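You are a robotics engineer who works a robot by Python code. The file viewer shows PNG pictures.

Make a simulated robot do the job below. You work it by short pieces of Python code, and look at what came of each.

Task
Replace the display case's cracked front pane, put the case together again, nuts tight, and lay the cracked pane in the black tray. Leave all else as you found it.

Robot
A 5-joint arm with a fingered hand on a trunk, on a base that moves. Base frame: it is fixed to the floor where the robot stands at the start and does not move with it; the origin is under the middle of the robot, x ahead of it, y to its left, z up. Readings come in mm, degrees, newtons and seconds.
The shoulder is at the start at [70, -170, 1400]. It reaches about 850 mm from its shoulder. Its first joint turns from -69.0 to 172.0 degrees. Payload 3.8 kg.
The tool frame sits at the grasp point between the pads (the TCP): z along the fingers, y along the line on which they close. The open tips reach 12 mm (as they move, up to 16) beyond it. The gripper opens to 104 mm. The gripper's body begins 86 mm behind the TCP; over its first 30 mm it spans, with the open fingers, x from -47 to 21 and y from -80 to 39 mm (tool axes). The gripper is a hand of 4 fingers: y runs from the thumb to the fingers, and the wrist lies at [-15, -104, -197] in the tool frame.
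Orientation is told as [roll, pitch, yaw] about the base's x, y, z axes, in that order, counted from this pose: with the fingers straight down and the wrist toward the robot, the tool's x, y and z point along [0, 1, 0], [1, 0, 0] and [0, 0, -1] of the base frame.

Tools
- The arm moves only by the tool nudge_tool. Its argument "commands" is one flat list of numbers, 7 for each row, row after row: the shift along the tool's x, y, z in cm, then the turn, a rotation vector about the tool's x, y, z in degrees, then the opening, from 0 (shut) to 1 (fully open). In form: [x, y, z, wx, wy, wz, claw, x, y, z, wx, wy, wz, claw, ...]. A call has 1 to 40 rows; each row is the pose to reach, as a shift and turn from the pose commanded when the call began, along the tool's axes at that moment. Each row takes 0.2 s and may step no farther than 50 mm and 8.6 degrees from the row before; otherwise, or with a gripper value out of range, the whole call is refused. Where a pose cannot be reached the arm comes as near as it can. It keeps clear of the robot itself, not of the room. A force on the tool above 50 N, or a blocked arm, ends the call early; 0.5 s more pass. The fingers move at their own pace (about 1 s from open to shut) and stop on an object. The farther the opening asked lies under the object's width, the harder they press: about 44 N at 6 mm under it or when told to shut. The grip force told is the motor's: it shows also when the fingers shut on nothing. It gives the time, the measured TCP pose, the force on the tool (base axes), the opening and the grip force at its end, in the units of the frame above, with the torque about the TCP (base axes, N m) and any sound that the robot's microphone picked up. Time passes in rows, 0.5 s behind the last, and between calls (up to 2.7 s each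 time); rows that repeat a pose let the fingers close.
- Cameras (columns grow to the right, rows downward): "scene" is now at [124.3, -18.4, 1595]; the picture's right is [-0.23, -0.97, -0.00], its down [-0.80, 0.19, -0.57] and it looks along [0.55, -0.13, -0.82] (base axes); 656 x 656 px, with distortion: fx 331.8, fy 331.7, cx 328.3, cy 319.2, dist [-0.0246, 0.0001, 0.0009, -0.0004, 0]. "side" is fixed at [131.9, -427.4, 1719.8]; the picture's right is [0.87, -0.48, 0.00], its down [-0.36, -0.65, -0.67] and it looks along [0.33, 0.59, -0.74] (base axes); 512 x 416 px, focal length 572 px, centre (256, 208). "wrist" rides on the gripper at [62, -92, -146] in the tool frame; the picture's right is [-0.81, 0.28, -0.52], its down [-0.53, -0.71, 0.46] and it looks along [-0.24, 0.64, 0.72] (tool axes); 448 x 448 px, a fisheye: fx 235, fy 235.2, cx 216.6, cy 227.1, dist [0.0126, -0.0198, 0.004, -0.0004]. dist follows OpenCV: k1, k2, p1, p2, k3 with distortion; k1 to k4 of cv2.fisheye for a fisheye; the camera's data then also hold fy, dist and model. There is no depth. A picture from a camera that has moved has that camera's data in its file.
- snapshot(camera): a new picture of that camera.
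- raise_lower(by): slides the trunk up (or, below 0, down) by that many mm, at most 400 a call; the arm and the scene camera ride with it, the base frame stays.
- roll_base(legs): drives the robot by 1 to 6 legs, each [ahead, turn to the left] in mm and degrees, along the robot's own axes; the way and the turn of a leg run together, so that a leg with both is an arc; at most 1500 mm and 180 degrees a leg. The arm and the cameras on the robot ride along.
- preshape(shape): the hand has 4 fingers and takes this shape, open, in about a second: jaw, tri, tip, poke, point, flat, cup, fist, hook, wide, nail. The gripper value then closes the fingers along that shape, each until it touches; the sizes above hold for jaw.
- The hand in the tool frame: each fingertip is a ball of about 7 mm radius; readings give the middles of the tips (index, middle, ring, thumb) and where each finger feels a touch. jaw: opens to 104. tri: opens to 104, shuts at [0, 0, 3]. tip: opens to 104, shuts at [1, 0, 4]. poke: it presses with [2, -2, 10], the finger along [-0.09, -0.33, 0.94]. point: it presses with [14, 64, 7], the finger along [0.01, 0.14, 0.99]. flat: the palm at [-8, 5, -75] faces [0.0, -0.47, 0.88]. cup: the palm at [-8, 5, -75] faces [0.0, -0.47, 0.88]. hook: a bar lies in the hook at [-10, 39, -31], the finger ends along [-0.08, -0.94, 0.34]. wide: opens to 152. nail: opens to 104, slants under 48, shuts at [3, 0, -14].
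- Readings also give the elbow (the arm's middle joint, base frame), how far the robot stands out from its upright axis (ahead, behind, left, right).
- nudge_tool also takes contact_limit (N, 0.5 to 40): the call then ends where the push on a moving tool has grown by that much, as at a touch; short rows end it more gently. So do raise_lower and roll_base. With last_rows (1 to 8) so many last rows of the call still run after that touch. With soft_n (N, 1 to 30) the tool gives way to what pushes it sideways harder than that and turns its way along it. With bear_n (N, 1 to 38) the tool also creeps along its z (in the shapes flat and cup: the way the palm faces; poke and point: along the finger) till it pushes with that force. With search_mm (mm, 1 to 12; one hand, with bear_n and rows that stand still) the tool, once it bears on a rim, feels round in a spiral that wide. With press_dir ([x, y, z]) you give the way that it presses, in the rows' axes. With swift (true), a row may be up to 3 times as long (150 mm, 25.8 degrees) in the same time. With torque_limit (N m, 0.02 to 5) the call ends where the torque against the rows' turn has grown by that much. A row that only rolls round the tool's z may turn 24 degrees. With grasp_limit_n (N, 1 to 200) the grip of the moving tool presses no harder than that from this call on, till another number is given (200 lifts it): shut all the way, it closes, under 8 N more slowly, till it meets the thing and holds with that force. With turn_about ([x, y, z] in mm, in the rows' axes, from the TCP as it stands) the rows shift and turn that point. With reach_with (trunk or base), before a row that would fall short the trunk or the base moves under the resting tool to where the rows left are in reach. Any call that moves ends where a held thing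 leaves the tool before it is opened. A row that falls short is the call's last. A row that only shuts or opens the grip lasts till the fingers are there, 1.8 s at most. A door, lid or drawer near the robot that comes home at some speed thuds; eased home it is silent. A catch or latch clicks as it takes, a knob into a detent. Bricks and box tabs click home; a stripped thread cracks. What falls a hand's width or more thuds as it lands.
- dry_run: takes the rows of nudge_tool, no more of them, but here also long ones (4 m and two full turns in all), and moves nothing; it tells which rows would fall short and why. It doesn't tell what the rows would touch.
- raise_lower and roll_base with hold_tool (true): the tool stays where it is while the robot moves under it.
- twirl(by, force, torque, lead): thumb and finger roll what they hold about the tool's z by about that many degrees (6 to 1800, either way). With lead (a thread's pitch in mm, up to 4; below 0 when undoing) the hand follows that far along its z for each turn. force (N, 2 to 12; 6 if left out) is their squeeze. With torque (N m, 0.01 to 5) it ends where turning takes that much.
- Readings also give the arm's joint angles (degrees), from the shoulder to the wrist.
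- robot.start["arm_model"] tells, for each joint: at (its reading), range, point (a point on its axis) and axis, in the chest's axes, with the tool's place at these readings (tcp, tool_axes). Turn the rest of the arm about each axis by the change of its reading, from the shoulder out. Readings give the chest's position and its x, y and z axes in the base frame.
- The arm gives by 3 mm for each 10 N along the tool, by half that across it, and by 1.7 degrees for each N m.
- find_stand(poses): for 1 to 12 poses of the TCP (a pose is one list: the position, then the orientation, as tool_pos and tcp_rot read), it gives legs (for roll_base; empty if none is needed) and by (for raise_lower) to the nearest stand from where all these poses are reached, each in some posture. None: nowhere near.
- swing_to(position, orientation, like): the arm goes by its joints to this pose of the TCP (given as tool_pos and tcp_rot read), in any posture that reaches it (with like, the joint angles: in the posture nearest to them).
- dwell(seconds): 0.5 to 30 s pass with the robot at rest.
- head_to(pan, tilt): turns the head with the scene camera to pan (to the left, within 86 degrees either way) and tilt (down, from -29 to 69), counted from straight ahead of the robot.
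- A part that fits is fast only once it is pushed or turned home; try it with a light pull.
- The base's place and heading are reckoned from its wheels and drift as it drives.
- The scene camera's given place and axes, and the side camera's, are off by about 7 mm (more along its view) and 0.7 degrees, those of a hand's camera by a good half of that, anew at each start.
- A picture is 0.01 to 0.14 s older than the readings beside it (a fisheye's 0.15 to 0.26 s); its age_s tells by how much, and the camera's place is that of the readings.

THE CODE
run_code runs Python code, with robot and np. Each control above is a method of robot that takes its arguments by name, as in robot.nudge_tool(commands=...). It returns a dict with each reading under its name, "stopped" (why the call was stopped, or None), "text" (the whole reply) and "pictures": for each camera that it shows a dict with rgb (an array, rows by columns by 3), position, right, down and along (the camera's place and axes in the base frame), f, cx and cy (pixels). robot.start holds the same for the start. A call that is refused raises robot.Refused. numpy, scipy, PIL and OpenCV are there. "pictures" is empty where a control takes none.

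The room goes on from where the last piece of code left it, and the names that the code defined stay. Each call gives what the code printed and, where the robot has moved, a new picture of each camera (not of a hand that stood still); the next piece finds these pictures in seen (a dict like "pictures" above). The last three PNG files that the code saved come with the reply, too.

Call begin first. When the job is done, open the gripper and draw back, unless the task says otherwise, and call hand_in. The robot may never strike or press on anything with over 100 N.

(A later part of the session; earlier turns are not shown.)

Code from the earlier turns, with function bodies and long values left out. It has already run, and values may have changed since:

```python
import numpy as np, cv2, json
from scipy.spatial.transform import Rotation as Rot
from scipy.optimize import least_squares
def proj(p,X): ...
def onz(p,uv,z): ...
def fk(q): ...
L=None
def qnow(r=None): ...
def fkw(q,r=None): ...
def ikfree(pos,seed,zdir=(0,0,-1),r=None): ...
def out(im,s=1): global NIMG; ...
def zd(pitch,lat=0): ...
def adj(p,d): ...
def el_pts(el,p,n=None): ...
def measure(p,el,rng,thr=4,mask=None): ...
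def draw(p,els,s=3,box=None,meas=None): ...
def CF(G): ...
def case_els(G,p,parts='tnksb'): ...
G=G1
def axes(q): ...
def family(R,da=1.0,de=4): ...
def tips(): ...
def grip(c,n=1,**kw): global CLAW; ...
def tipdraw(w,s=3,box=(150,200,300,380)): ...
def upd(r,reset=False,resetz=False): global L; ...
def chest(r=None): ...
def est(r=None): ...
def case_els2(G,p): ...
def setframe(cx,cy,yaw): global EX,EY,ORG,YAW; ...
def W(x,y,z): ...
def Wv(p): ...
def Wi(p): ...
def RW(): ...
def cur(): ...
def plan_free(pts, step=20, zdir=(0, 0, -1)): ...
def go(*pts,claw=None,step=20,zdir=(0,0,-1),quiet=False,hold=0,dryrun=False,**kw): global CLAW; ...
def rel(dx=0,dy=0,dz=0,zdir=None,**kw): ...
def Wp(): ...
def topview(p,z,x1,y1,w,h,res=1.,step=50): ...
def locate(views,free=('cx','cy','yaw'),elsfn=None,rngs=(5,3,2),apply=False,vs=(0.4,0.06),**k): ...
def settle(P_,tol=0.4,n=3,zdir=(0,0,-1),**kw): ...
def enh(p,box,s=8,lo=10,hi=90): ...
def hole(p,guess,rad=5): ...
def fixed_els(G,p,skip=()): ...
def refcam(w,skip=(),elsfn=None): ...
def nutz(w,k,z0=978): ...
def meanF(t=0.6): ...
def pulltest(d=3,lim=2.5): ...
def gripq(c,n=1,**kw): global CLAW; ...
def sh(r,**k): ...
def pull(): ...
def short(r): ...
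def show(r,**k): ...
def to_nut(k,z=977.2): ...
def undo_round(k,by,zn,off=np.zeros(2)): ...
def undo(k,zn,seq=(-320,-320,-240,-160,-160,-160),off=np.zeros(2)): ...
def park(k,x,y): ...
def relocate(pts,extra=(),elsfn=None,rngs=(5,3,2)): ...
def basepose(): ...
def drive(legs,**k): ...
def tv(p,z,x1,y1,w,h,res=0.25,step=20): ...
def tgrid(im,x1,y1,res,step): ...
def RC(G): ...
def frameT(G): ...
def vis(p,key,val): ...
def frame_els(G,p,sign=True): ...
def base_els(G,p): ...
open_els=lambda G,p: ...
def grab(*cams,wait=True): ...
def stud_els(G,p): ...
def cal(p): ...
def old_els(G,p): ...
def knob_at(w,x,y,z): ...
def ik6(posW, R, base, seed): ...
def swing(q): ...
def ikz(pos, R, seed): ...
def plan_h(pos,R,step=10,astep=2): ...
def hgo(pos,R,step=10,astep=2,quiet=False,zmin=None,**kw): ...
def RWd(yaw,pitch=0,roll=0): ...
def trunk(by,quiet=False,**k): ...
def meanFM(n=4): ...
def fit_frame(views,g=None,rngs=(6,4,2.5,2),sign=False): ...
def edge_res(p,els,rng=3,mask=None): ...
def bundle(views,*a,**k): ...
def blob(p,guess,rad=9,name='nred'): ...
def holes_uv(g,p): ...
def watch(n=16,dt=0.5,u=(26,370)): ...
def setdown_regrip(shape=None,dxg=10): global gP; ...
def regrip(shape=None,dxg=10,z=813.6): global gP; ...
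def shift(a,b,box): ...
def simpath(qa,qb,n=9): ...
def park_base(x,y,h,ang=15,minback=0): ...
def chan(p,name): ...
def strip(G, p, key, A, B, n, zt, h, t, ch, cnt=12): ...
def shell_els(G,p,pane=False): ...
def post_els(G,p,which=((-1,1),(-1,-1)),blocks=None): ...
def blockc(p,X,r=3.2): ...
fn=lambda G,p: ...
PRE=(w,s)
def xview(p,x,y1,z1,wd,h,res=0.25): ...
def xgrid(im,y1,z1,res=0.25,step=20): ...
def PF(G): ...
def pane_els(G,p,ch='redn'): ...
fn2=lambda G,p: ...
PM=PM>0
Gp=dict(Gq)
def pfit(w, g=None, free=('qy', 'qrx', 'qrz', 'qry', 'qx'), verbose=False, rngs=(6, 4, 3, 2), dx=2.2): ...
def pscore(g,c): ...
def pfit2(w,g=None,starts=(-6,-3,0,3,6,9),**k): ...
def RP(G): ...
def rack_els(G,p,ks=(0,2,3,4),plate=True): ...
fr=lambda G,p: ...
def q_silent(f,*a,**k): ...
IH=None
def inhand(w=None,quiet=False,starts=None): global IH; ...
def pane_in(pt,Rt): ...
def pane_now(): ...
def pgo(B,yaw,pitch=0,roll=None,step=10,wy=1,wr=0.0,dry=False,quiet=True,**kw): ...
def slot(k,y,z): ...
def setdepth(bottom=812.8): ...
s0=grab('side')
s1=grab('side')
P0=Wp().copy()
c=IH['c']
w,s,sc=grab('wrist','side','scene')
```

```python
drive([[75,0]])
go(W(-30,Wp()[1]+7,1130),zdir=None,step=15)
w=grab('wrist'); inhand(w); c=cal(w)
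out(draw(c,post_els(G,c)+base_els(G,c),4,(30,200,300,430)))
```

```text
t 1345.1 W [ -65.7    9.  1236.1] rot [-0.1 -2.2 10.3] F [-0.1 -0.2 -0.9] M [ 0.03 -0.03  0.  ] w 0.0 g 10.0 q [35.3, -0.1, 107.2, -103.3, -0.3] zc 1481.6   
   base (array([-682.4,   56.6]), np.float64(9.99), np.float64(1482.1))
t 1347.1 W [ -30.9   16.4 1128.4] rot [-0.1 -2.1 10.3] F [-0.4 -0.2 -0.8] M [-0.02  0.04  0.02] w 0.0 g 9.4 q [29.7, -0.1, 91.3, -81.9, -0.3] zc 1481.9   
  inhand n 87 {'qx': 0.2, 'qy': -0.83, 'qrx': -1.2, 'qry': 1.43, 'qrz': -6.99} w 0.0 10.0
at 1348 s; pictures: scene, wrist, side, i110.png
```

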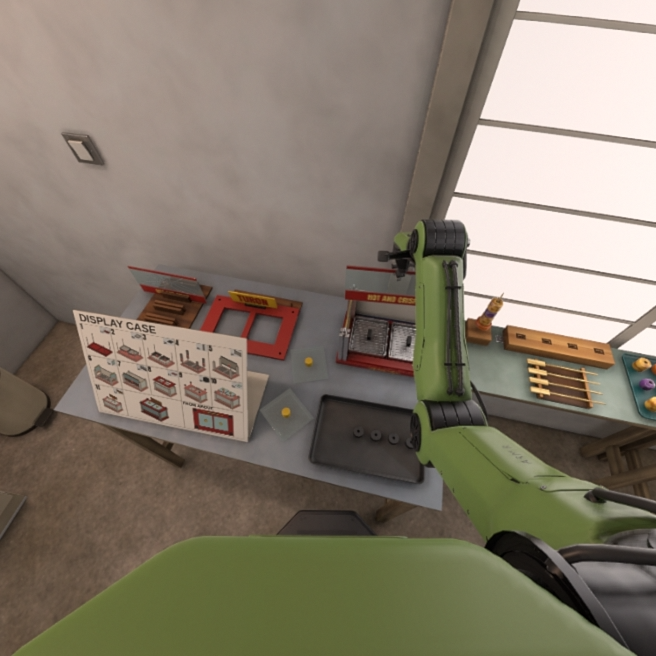

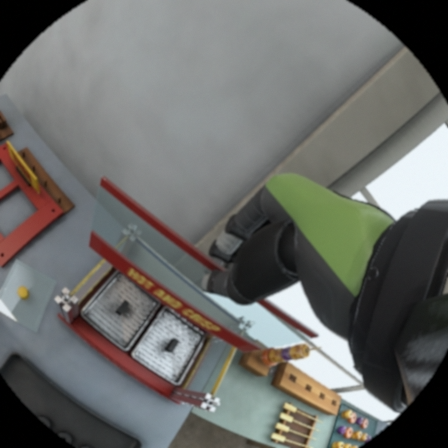

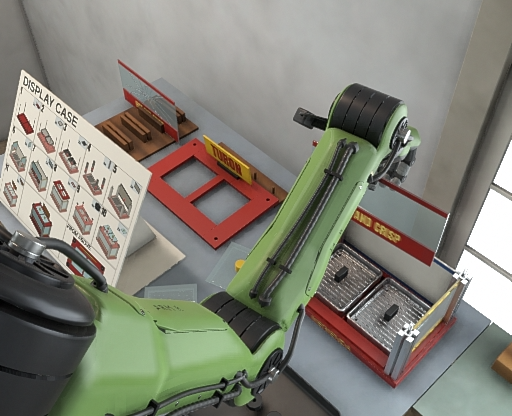

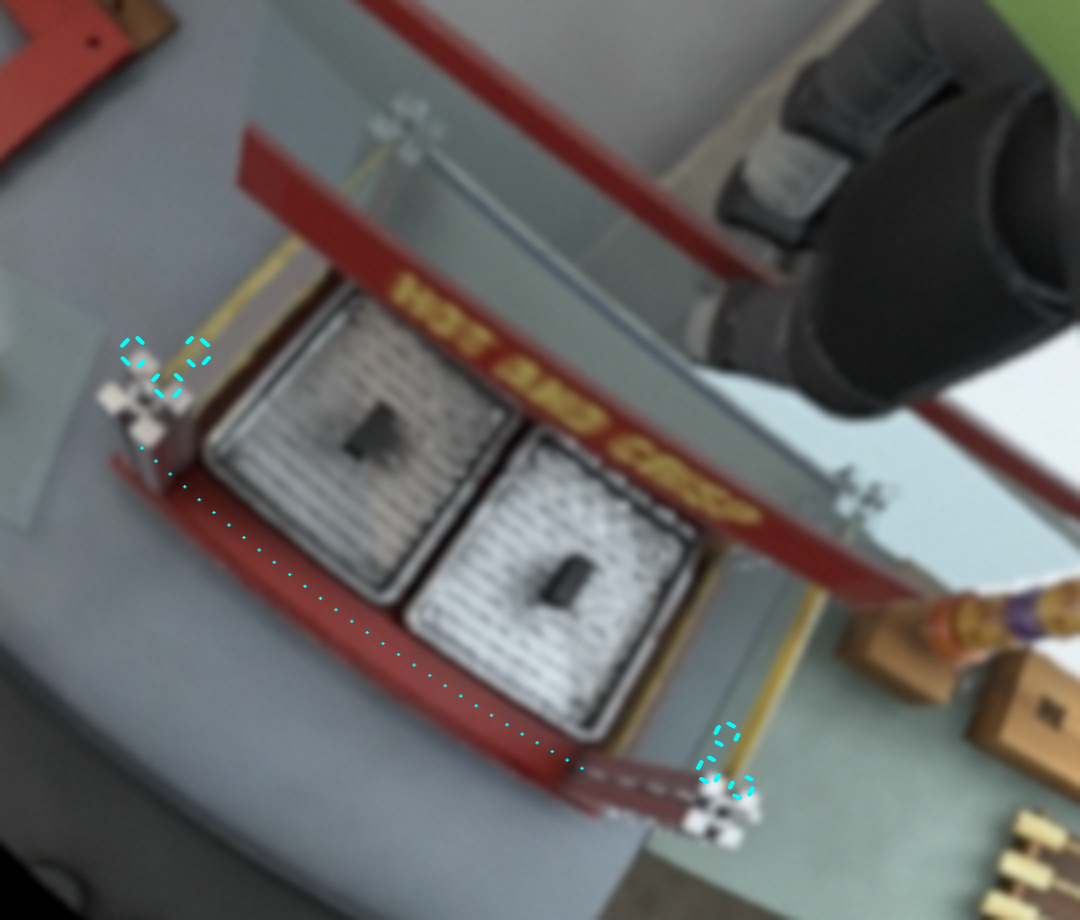

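```python
def coarse(c,uvs,pts,z):
    X=np.array([onz(c,np.array(u,float),z)[:2] for u in uvs]); P=np.array(pts,float)
    a=np.arctan2(*(X[0]-X[1])[::-1])-np.arctan2(*(P[0]-P[1])[::-1]); R=np.array([[np.cos(a),-np.sin(a)],[np.sin(a),np.cos(a)]])
    o=X.mean(0)-R@P.mean(0); print('len',np.linalg.norm(X[0]-X[1]),'shift',Wi([*o,0])[:2],np.degrees(a)-G['yaw']); setframe(o[0],o[1],np.degrees(a))
coarse(c,[(66.1,299.1),(209.6,402.9)],[(-75,125),(-75,-125)],953)
def front_els(G,p):
    E=base_els(G,p)+post_els(G,p)
    for sg in (1,-1): E+=strip(G,p,f'y{sg}',(-52,sg*G['yy']),(-10,sg*G['yy']),(0,1),G['zy'],G['hy'],G['ty'],'yel2',8)
    return E
def panemask(w):
    g=IH['g']; c=IH['c']; P=PF(g); m=PM.astype(np.uint8).copy()
    t=np.linspace(-1,1,12); hw=g['qw']+1
    pts=[P(-2,hw*a,1) for a in t]+[P(-2,-hw*a,-g['qH']-1) for a in t]
    cv2.fillPoly(m,[np.round(proj(c,np.array(pts))).astype(np.int32)],1)
    return cv2.dilate(m,np.ones((5,5),np.uint8))>0
def seeposts(w,apply=True,rngs=(3,2,1.5),vs=(0.02,0.005)):
    v=dict(w); v['mask']=panemask(w); v['memo']={}; v.pop('flags',None)
    return locate([v],elsfn=front_els,apply=apply,rngs=rngs,vs=vs)
G_,cs=seeposts(w,rngs=(5,3,2))
print(basepose()); pane_now()
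out(draw(cs[0],front_els(G,cs[0]),4,(30,200,300,430)))
```

```text
len 248.89387174172523 shift [-19.09  -6.59] -1.0628254074130066
{'cx': '573.39±0.23', 'cy': '-19.11±0.22', 'yaw': '14.59±0.12'}
n,med [(100, 0.22)]
shift in case frame [0.18 0.53] dyaw 0.32
(array([-663.3,   54.3]), np.float64(10.73), np.float64(1482.1))
  pane bottom [ -10.2   19.4 1024. ] yaw 4.01 pitch -0.68 roll -1.10
at 1348 s; pictures: i111.png
```

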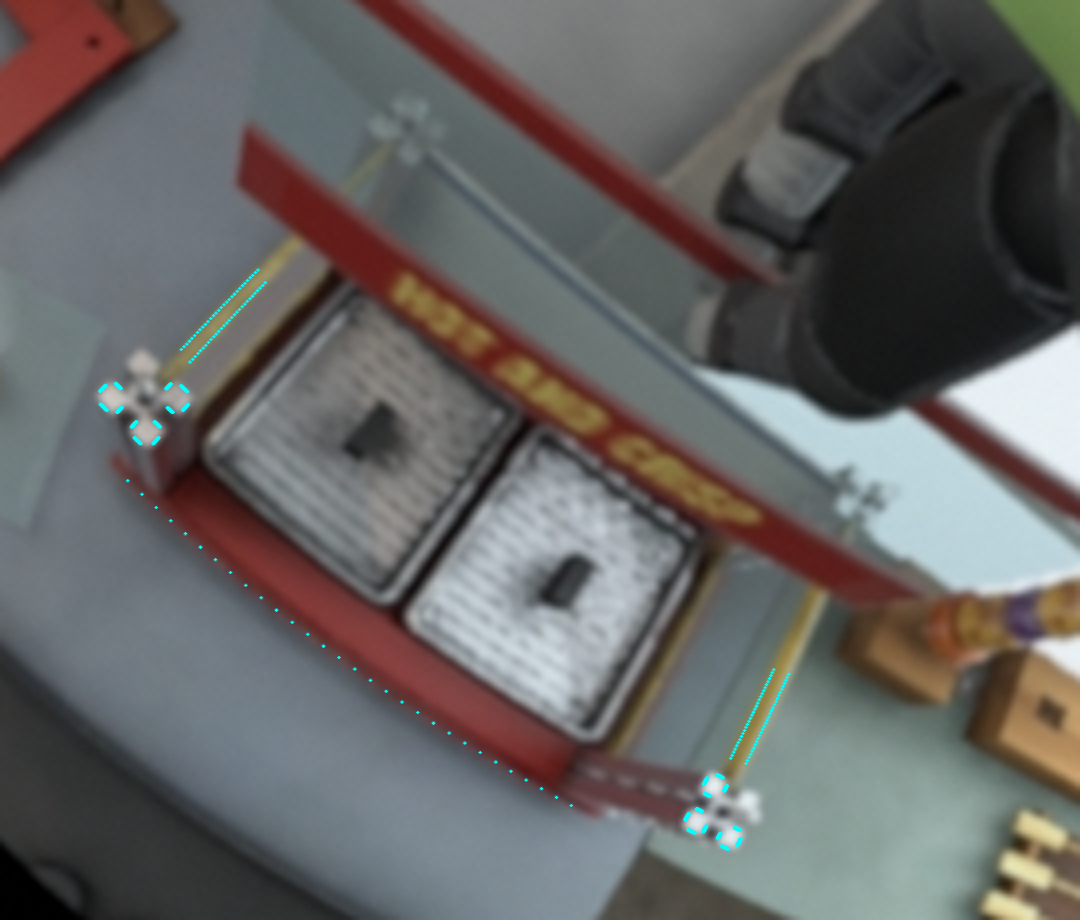

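```python
def solve_at(B,bx,by,h,yaw=0,pitch=0,zc=None):
    zc=zc or basepose()[2]
    Rb=RW()@Rot.from_euler('z',h,degrees=True).as_matrix(); ob=W(bx,by,zc)
    def st(v):
        p_,R_,_=fk(v); return pane_in(ob+Rb@p_,Rb@R_)
    def f(v):
        b,y,p,r=st(v); return np.r_[b-B,2*(y-yaw),2*(p-pitch)]
    o=least_squares(f,qnow()); return o.x.round(1),round(st(o.x)[3],2),round(np.abs(o.fun).max(),2)
(bx,by),bh,zc=basepose()
for h in (6,8,10,10.7,12,14):
    print(h,[solve_at(np.array([-75,-0.5,z]),bx,by,h) for z in (953,832)])
for by_ in (70,76,83):
    for h in (7,8): print(by_,h,[solve_at(np.array([-75,-0.5,z]),bx,by_,h) for z in (953,832)])
```

```text
6 [(array([ 16.7,  -3.6,  96.4, -74.3,   0. ]), np.float64(2.44), np.float64(0.0)), (array([ 14.9,  -3.1,  74.6, -50.7,  -0.2]), np.float64(1.85), np.float64(0.0))]
8 [(array([ 16. ,  -1.6,  97.7, -74.9,   1.8]), np.float64(1.63), np.float64(0.0)), (array([ 13.9,  -1.4,  76.1, -51.2,   1.7]), np.float64(1.37), np.float64(0.0))]
10 [(array([ 15.2,   0.5,  99. , -75.5,   3.7]), np.float64(0.8), np.float64(0.0)), (array([ 12.9,   0.4,  77.5, -51.7,   3.7]), np.float64(0.89), np.float64(0.0))]
10.7 [(array([ 14.9,   1.2,  99.4, -75.7,   4.4]), np.float64(0.51), np.float64(0.0)), (array([ 12.5,   1.1,  78. , -51.9,   4.5]), np.float64(0.72), np.float64(0.0))]
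12 [(array([ 14.4,   2.6, 100.2, -76.1,   5.6]), np.float64(-0.05), np.float64(0.0)), (array([ 11.8,   2.3,  78.9, -52.2,   5.8]), np.float64(0.4), np.float64(0.0))]
14 [(array([ 13.5,   4.7, 101.4, -76.7,   7.5]), np.float64(-0.93), np.float64(0.0)), (array([ 10.8,   4.1,  80.3, -52.7,   8. ]), np.float64(-0.09), np.float64(0.0))]
70 7 [(array([ 16.3,  -1.3,  97.4, -75.1,   0.5]), np.float64(0.49), np.float64(0.0)), (array([ 14.1,  -1.1,  75.9, -51.4,   0.4]), np.float64(0.28), np.float64(0.0))]
70 8 [(array([ 15.9,  -0.3,  98.1, -75.4,   1.4]), np.float64(0.08), np.float64(0.0)), (array([ 13.6,  -0.2,  76.6, -51.7,   1.4]), np.float64(0.04), np.float64(0.0))]
76 7 [(array([ 16.2,  -0.8,  97.6, -75.3,   0.3]), np.float64(-0.1), np.float64(0.0)), (array([ 14.1,  -0.7,  76. , -51.6,   0.2]), np.float64(-0.22), np.float64(0.0))]
76 8 [(array([ 15.8,   0.2,  98.2, -75.5,   1.2]), np.float64(-0.52), np.float64(0.0)), (array([ 13.5,   0.2,  76.8, -51.8,   1.2]), np.float64(-0.47), np.float64(0.0))]
83 7 [(array([ 16.2,  -0.2,  97.7, -75.4,   0.1]), np.float64(-0.79), np.float64(0.0)), (array([ 14. ,  -0.2,  76.2, -51.7,   0.1]), np.float64(-0.82), np.float64(0.0))]
83 8 [(array([ 15.8,   0.8,  98.4, -75.7,   1. ]), np.float64(-1.21), np.float64(0.0)), (array([ 13.4,   0.7,  77. , -52. ,   1.1]), np.float64(-1.07), np.float64(0.0))]
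at 1348 s; pictures: none, as the robot has not moved
```

```python
for B in [(-45,0,1000),(-60,0,985),(-75,0,985),(-75,0,962)]:
    pgo(B,0,0,step=10,contact_limit=3)
    if L['stopped']: break
    w=grab('wrist'); inhand(w); G_,cs=seeposts(w,apply=B[0]>-70); pane_now()
s=grab('side'); c=cal(w)
out(draw(c,front_els(G,c),4.5,(50,170,330,380))); out(s['rgb'][170:400,270:500],4)
```

```text
inhand n 89 {'qx': 0.28, 'qy': -1.19, 'qrx': -1.65, 'qry': 0.4, 'qrz': -6.03} w 0.0 9.8
{'cx': '573.88±0.22', 'cy': '-19.57±0.24', 'yaw': '14.59±0.11'}
n,med [(86, 0.18)]
shift in case frame [ 0.36 -0.57] dyaw -0.01
  pane bottom [ -42.7   -1.8 1000.9] yaw 1.24 pitch -1.13 roll -0.80
  inhand n 90 {'qx': -0.01, 'qy': -1.31, 'qrx': -0.56, 'qry': 0.67, 'qrz': -6.0} w 0.0 10.2
{'cx': '573.33±0.21', 'cy': '-19.16±0.30', 'yaw': '14.53±0.11'}
n,med [(69, 0.11)]
shift in case frame [-0.43  0.54] dyaw -0.06
  pane bottom [-60.9   2.2 984.2] yaw -0.10 pitch 0.43 roll 1.43
  inhand n 90 {'qx': -0.02, 'qy': -1.45, 'qrx': -0.49, 'qry': 0.53, 'qrz': -5.94} w 0.0 10.2
{'cx': '573.86±0.24', 'cy': '-20.14±0.36', 'yaw': '14.50±0.12'}
n,med [(55, 0.12)]
shift in case frame [ 0.27 -1.08] dyaw -0.03
  pane bottom [-74.3  -0.3 984.6] yaw -0.08 pitch -0.25 roll 1.56
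  inhand n 90 {'qx': -0.07, 'qy': -1.59, 'qrx': -0.41, 'qry': 0.42, 'qrz': -5.84} w 0.0 9.8
{'cx': '573.88±0.24', 'cy': '-19.68±0.36', 'yaw': '14.54±0.12'}
n,med [(50, 0.13)]
shift in case frame [ 0.41 -0.64] dyaw 0.02
  pane bottom [-74.9   0.1 961.4] yaw 0.14 pitch 0.04 roll 1.72
at 1357 s; pictures: scene, wrist, side, i112.png, i113.png
```

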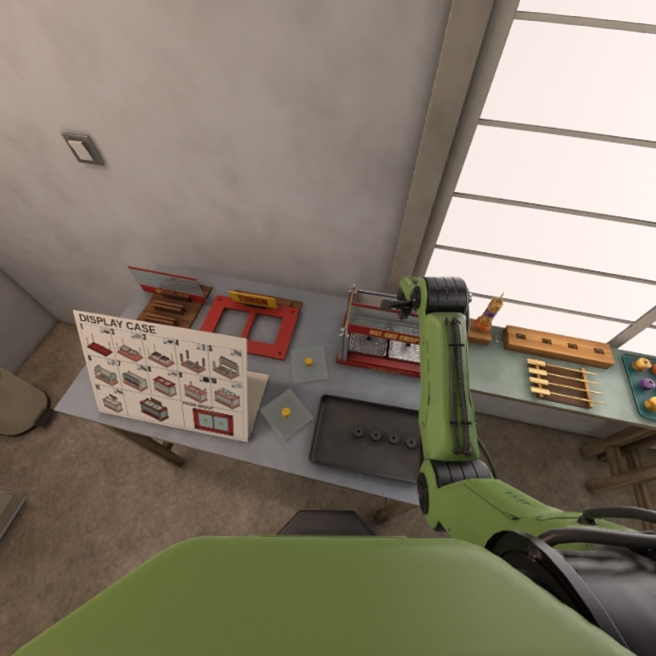

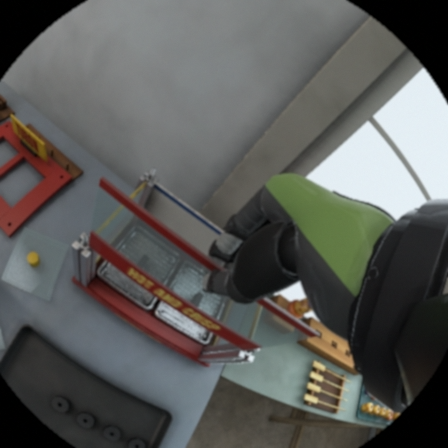

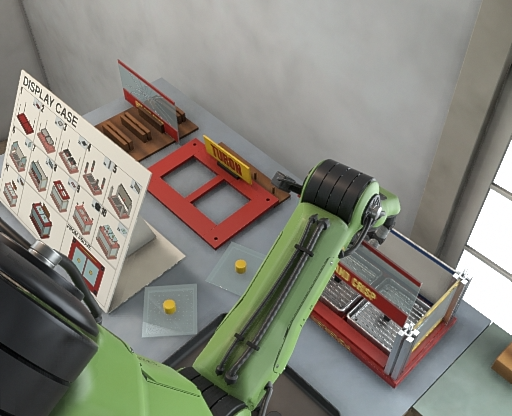

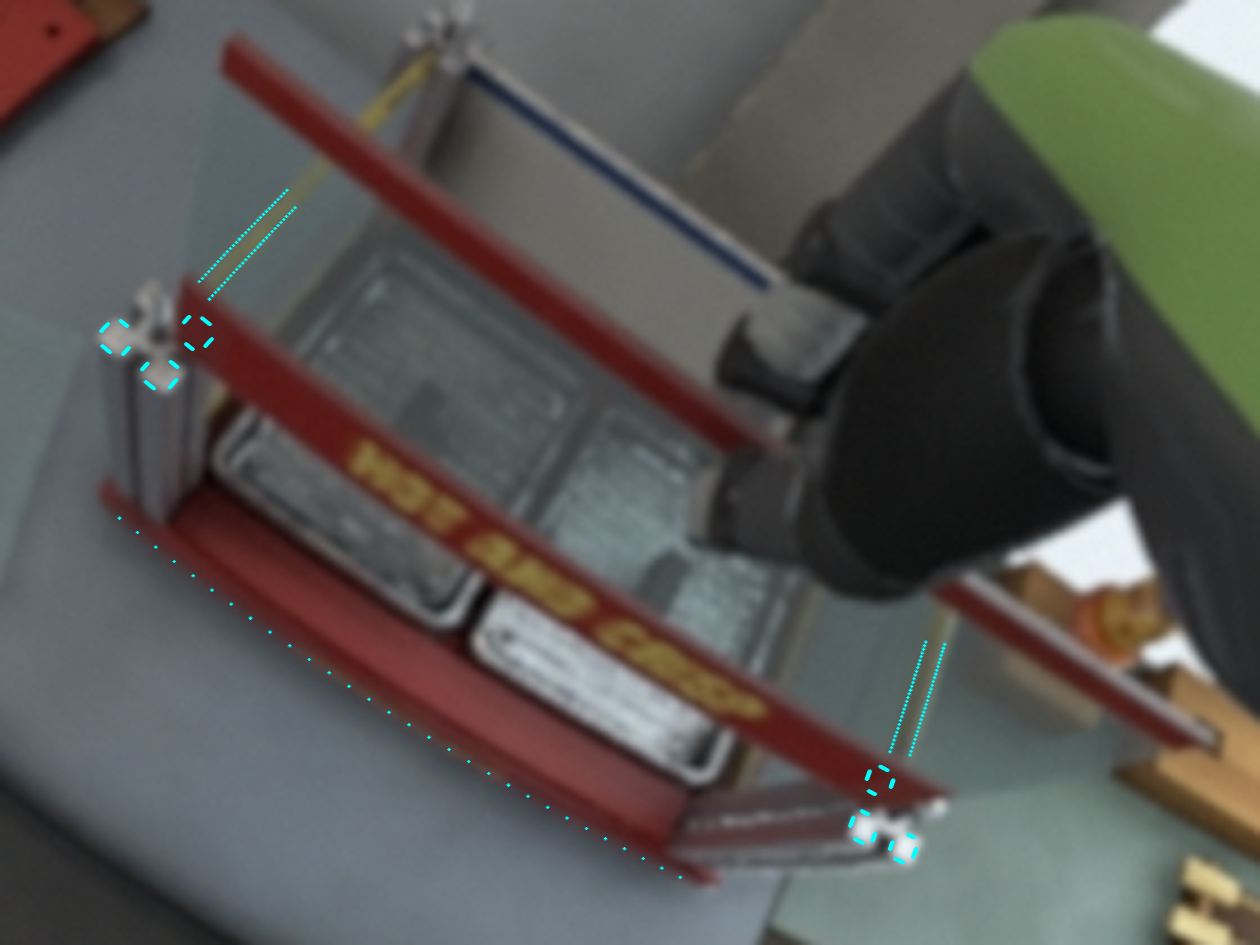

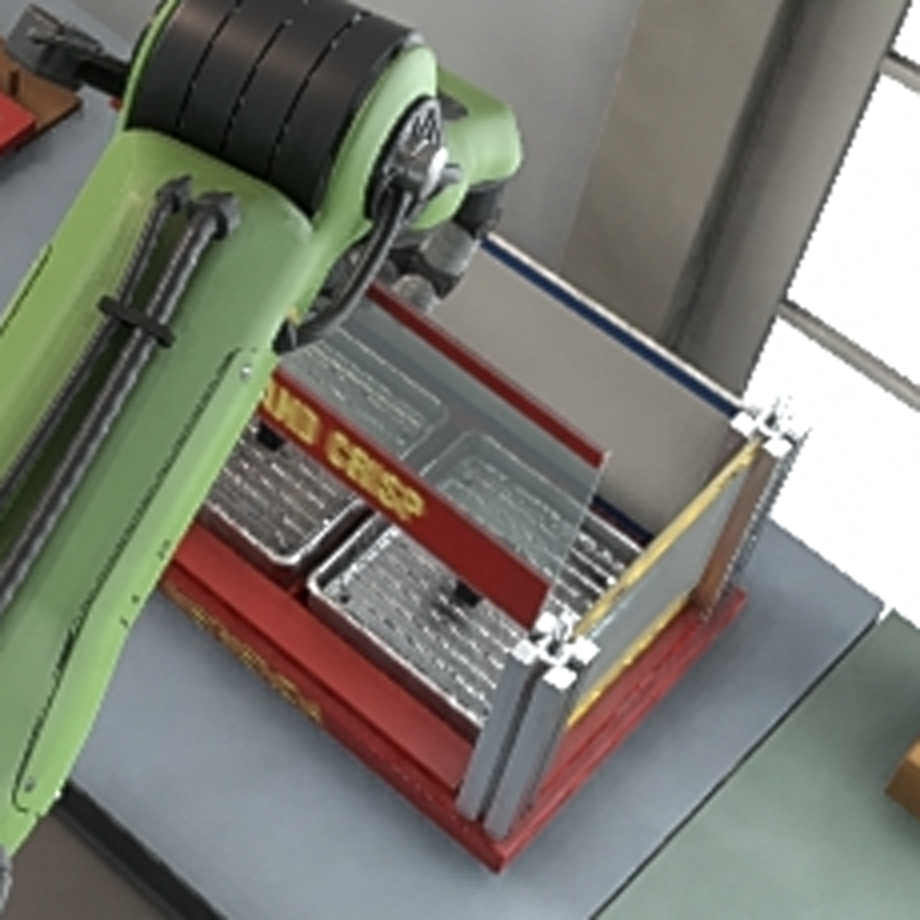

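```python
pgo((-74.7,-0.6,941),0,0,step=2,contact_limit=2.2,quiet=False)
w,s=grab('wrist','side'); inhand(w); G_,cs=seeposts(w,apply=False); pane_now(); print(Wv(L['mean force']))
out(w['rgb'][170:380,50:330],4.5); out(s['rgb'][170:400,270:500],4)
```

```text
t 1360.0 W [ -74.1   -1.6 1046.4] rot [ 2.1 -0.6  6. ] F [ 0.1  0.2 -0.5] M [-0.01 -0.06  0.01] w 0.0 g 10.2 q [15.0, 1.4, 97.3, -74.6, 5.6] zc 1481.9   
  inhand n 90 {'qx': -0.07, 'qy': -1.27, 'qrx': -0.64, 'qry': 0.22, 'qrz': -6.09} w 0.0 10.5
{'cx': '573.83±0.24', 'cy': '-20.12±0.37', 'yaw': '14.64±0.12'}
n,med [(45, 0.1)]
shift in case frame [ 0.24 -1.05] dyaw 0.11
  pane bottom [-74.3  -0.2 940.9] yaw -0.11 pitch -0.14 roll 1.49
[-0.31 -0.11 -1.22]
at 1361 s; pictures: scene, wrist, side, i114.png, i115.png
```

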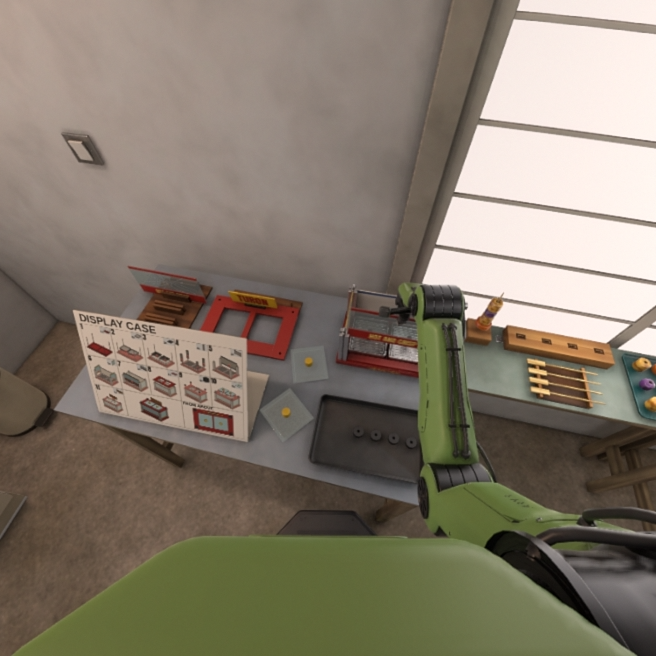

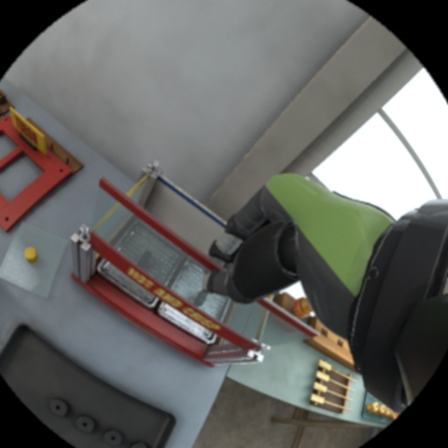

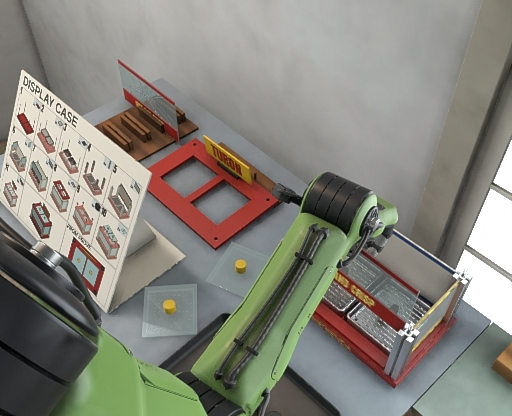

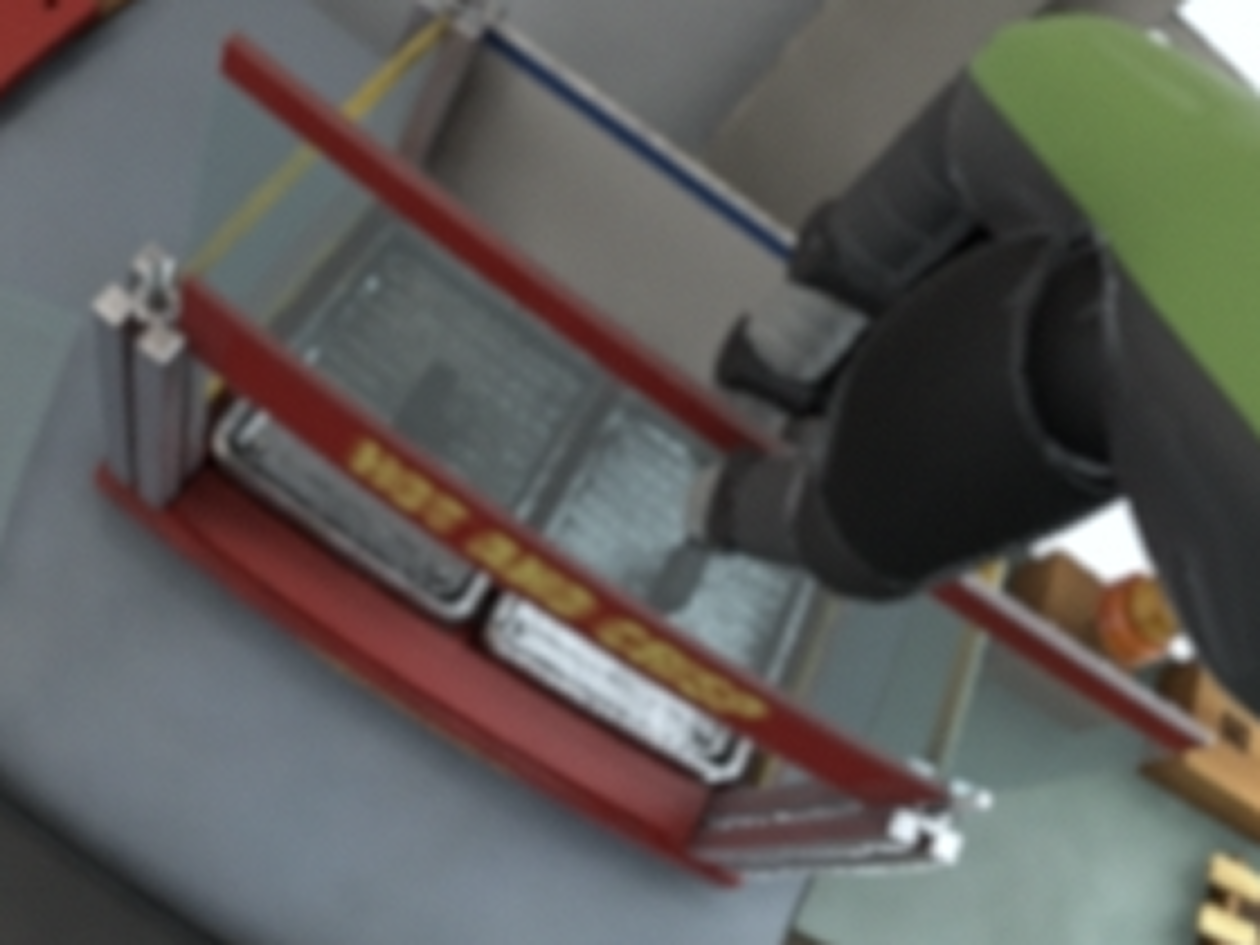

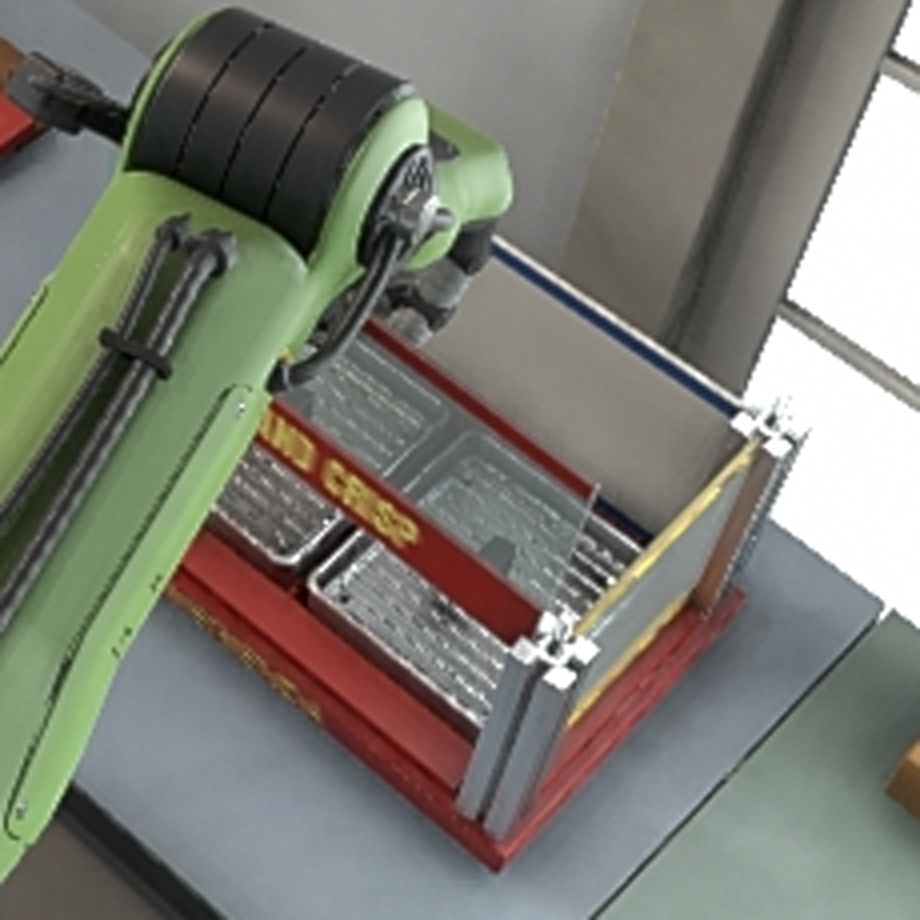

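```python
for z,yw in [(905,0.8),(870,1.0),(840,0.8)]:
    pgo((-75,-0.5,z),yw,0,step=5,contact_limit=3,quiet=False)
    if L['stopped']: break
    w=grab('wrist'); inhand(w,starts=[(IH['g']['qry'],IH['g']['qrz'])]); pane_now()
if not L['stopped']:
    pgo((-75,-0.5,826),0.5,0,step=1.5,contact_limit=2.5,quiet=False)
w,s=grab('wrist','side'); inhand(w,starts=[(IH['g']['qry'],IH['g']['qrz'])]); pane_now(); print(Wv(L['mean force']))
out(w['rgb'][150:400,40:350],4); out(s['rgb'][170:400,270:500],4)
```

```text
t 1362.6 W [ -75.1   -0.7 1010.5] rot [ 1.8 -0.6  6.6] F [-0.2  0.1 -0.6] M [-0.01 -0.03  0.04] w 0.0 g 10.6 q [13.5, 1.2, 92.0, -67.9, 4.9] zc 1481.9   
  inhand n 91 {'qx': -0.11, 'qy': -1.77, 'qrx': 0.45, 'qry': -0.09, 'qrz': -5.87} w 0.0 10.2
  pane bottom [-73.3   1.  906.4] yaw 0.73 pitch -0.55 roll 2.27
t 1365.2 W [-76.2  -1.5 973.5] rot [ 1.6 -0.2  6.8] F [ 0.2 -0.3 -0.1] M [ 0.01 -0.   -0.01] w 0.0 g 9.8 q [13.0, 1.2, 85.4, -61.2, 4.6] zc 1481.9   
  inhand n 73 {'qx': -0.09, 'qy': -0.57, 'qrx': -2.19, 'qry': -1.1, 'qrz': -7.37} w 0.0 10.0
  pane bottom [-73.4  -3.1 869.3] yaw -0.60 pitch -1.14 roll -0.56
t 1367.3 W [-74.6   1.8 945.2] rot [1.  1.3 8.3] F [-0.5 -1.4 -1.3] M [-0.01  0.01 -0.04] w 0.0 g 10.1 q [14.4, 0.8, 78.3, -57.0, 2.9] zc 1481.9   
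  inhand n 68 {'qx': -0.1, 'qy': -0.42, 'qrx': -2.72, 'qry': -2.22, 'qrz': -8.93} w 0.0 9.9
  pane bottom [-73.4  -2.2 840.5] yaw -0.72 pitch -0.73 roll -1.94
t 1369.8 W [-75.2   2.8 937.9] rot [0.5 1.7 9. ] F [-0.5 -2.3 -0.3] M [ 0.04 -0.01 -0.09] w 0.0 g 10.3 q [14.7, 0.6, 76.7, -56.1, 2.0] zc 1481.8 STOP: stopped in row 7: the force on the tool changed by as much a 
  inhand n 60 {'qx': -0.51, 'qy': -4.63, 'qrx': -0.73, 'qry': -2.28, 'qrz': -8.99} w 0.0 10.1
  pane bottom [-74.1  -2.8 833. ] yaw 0.03 pitch -0.47 roll -0.47
[ 0.31 -1.42  0.32]
at 1370 s; pictures: scene, wrist, side, i116.png, i117.png
```

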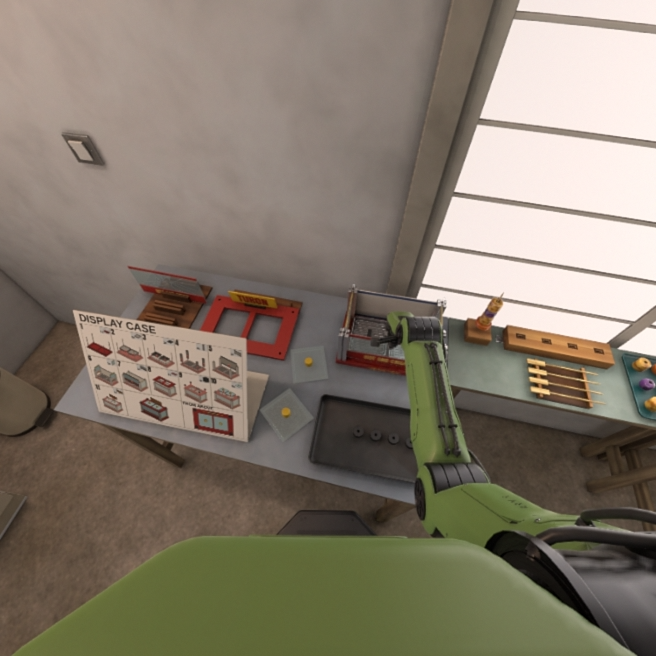

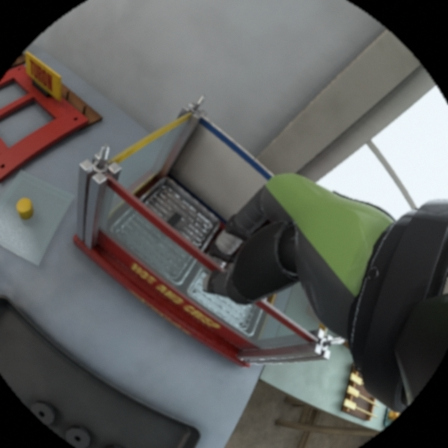

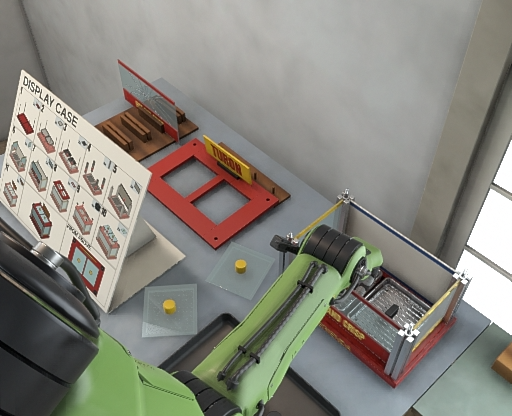

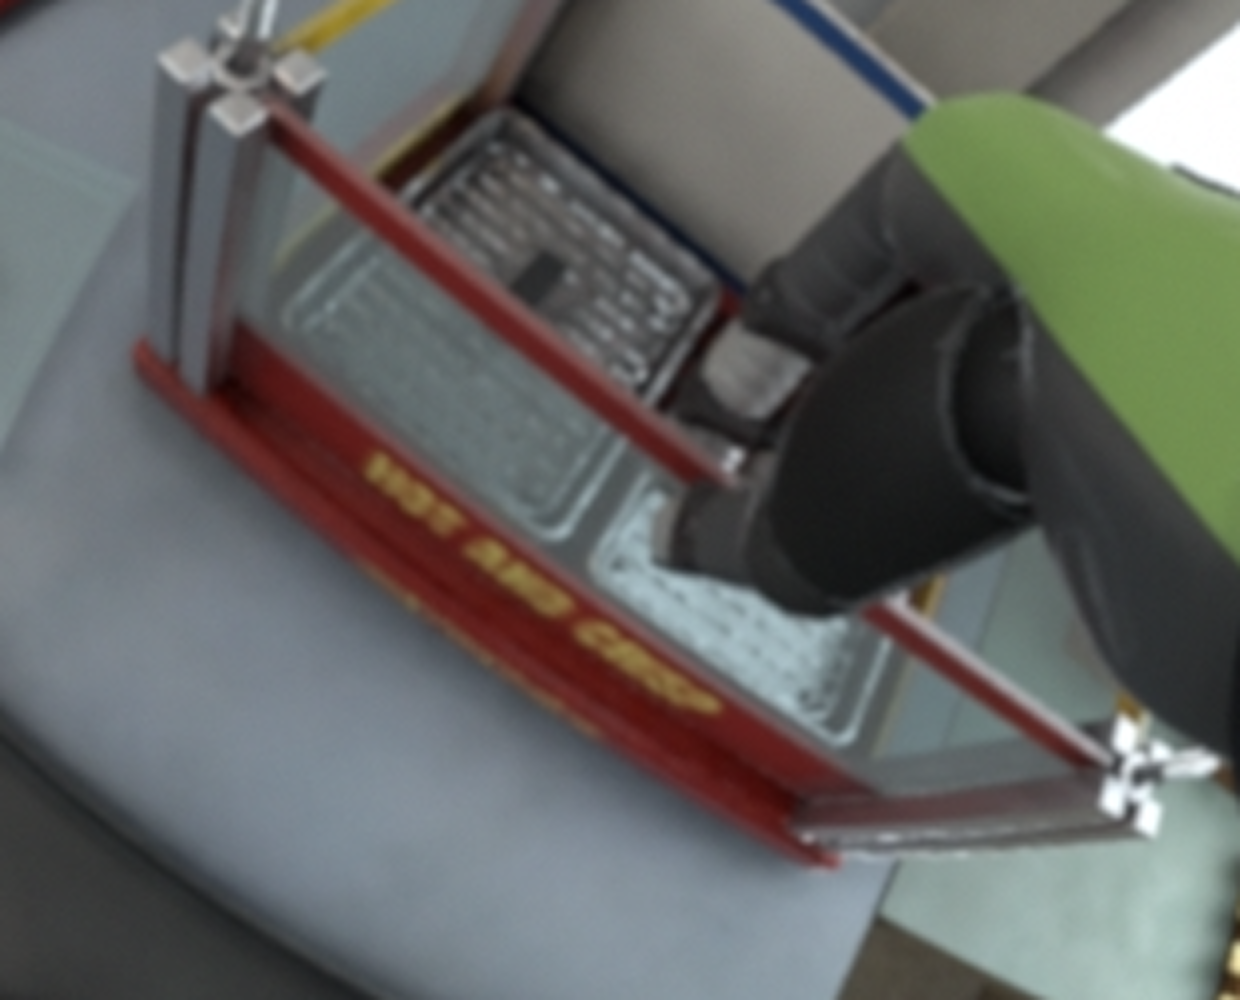

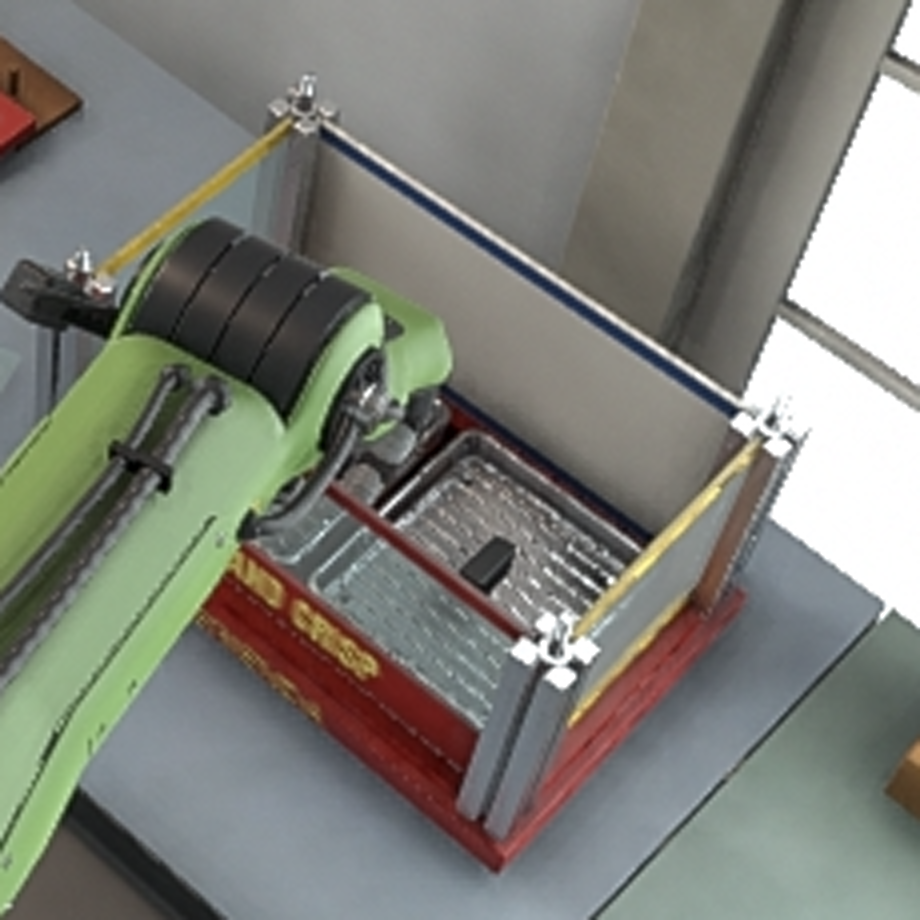

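```python
rel(dy=-2,dz=-1,zdir=None,contact_limit=3); print(meanFM(2))
grip(0.3)
go(W(-75.5,0,1000),step=12,quiet=True); settle(W(-75.5,0,1000))
w,s=grab('wrist','side')
fn=lambda G,p: shell_els(G,p,True)+post_els(G,p)
G_,_,_,cs=bundle([w],G,['cx','cy','yaw','px','lpx','lpy'],fn,rngs=(3,2),vs=(0.02,0.005))
out(draw(cs[0],fn(G_,cs[0]),3,(0,100,330,448)))
go(W(-170,-20,1060),step=15,quiet=True); s=grab('side')
s_old=PRE[1]
out(np.hstack([s['rgb'][230:400,330:490],s_old['rgb'][230:400,330:490]]),4.5)
```

```text
t 1370.7 W [-74.8   1.9 937.4] rot [0.5 1.7 9. ] F [ 0.1 -0.3  1.9] M [ 0.05 -0.02 -0.06] w 0.0 g 10.0 q [14.7, 0.7, 76.5, -55.9, 2.0] zc 1481.9   
(array([ 0.39, -0.81,  1.75]), array([ 0.03, -0.01, -0.04]))
t 1373.2 W [-75.1   1.7 936.4] rot [0.5 1.7 9.1] F [0.7 0.1 0.6] M [-0.03 -0.03  0.  ] w 31.5 g 0.1 q [14.7, 0.7, 76.4, -55.9, 1.9] zc 1481.9   {'mean force': [0.23, -0.03, 0.53]}
at [ -75.9    0.1 1000.1] [-0.1 -0.   9.6]
{'cx': '574.09±0.24', 'cy': '-19.30±0.23', 'yaw': '14.59±0.12', 'px': '-77.04±0.34', 'lpx': '-0.88±0.47', 'lpy': '0.36±0.39'}
n,med [(121, 0.21)]
at 1379 s; pictures: scene, wrist, side, i118.png, i119.png
```

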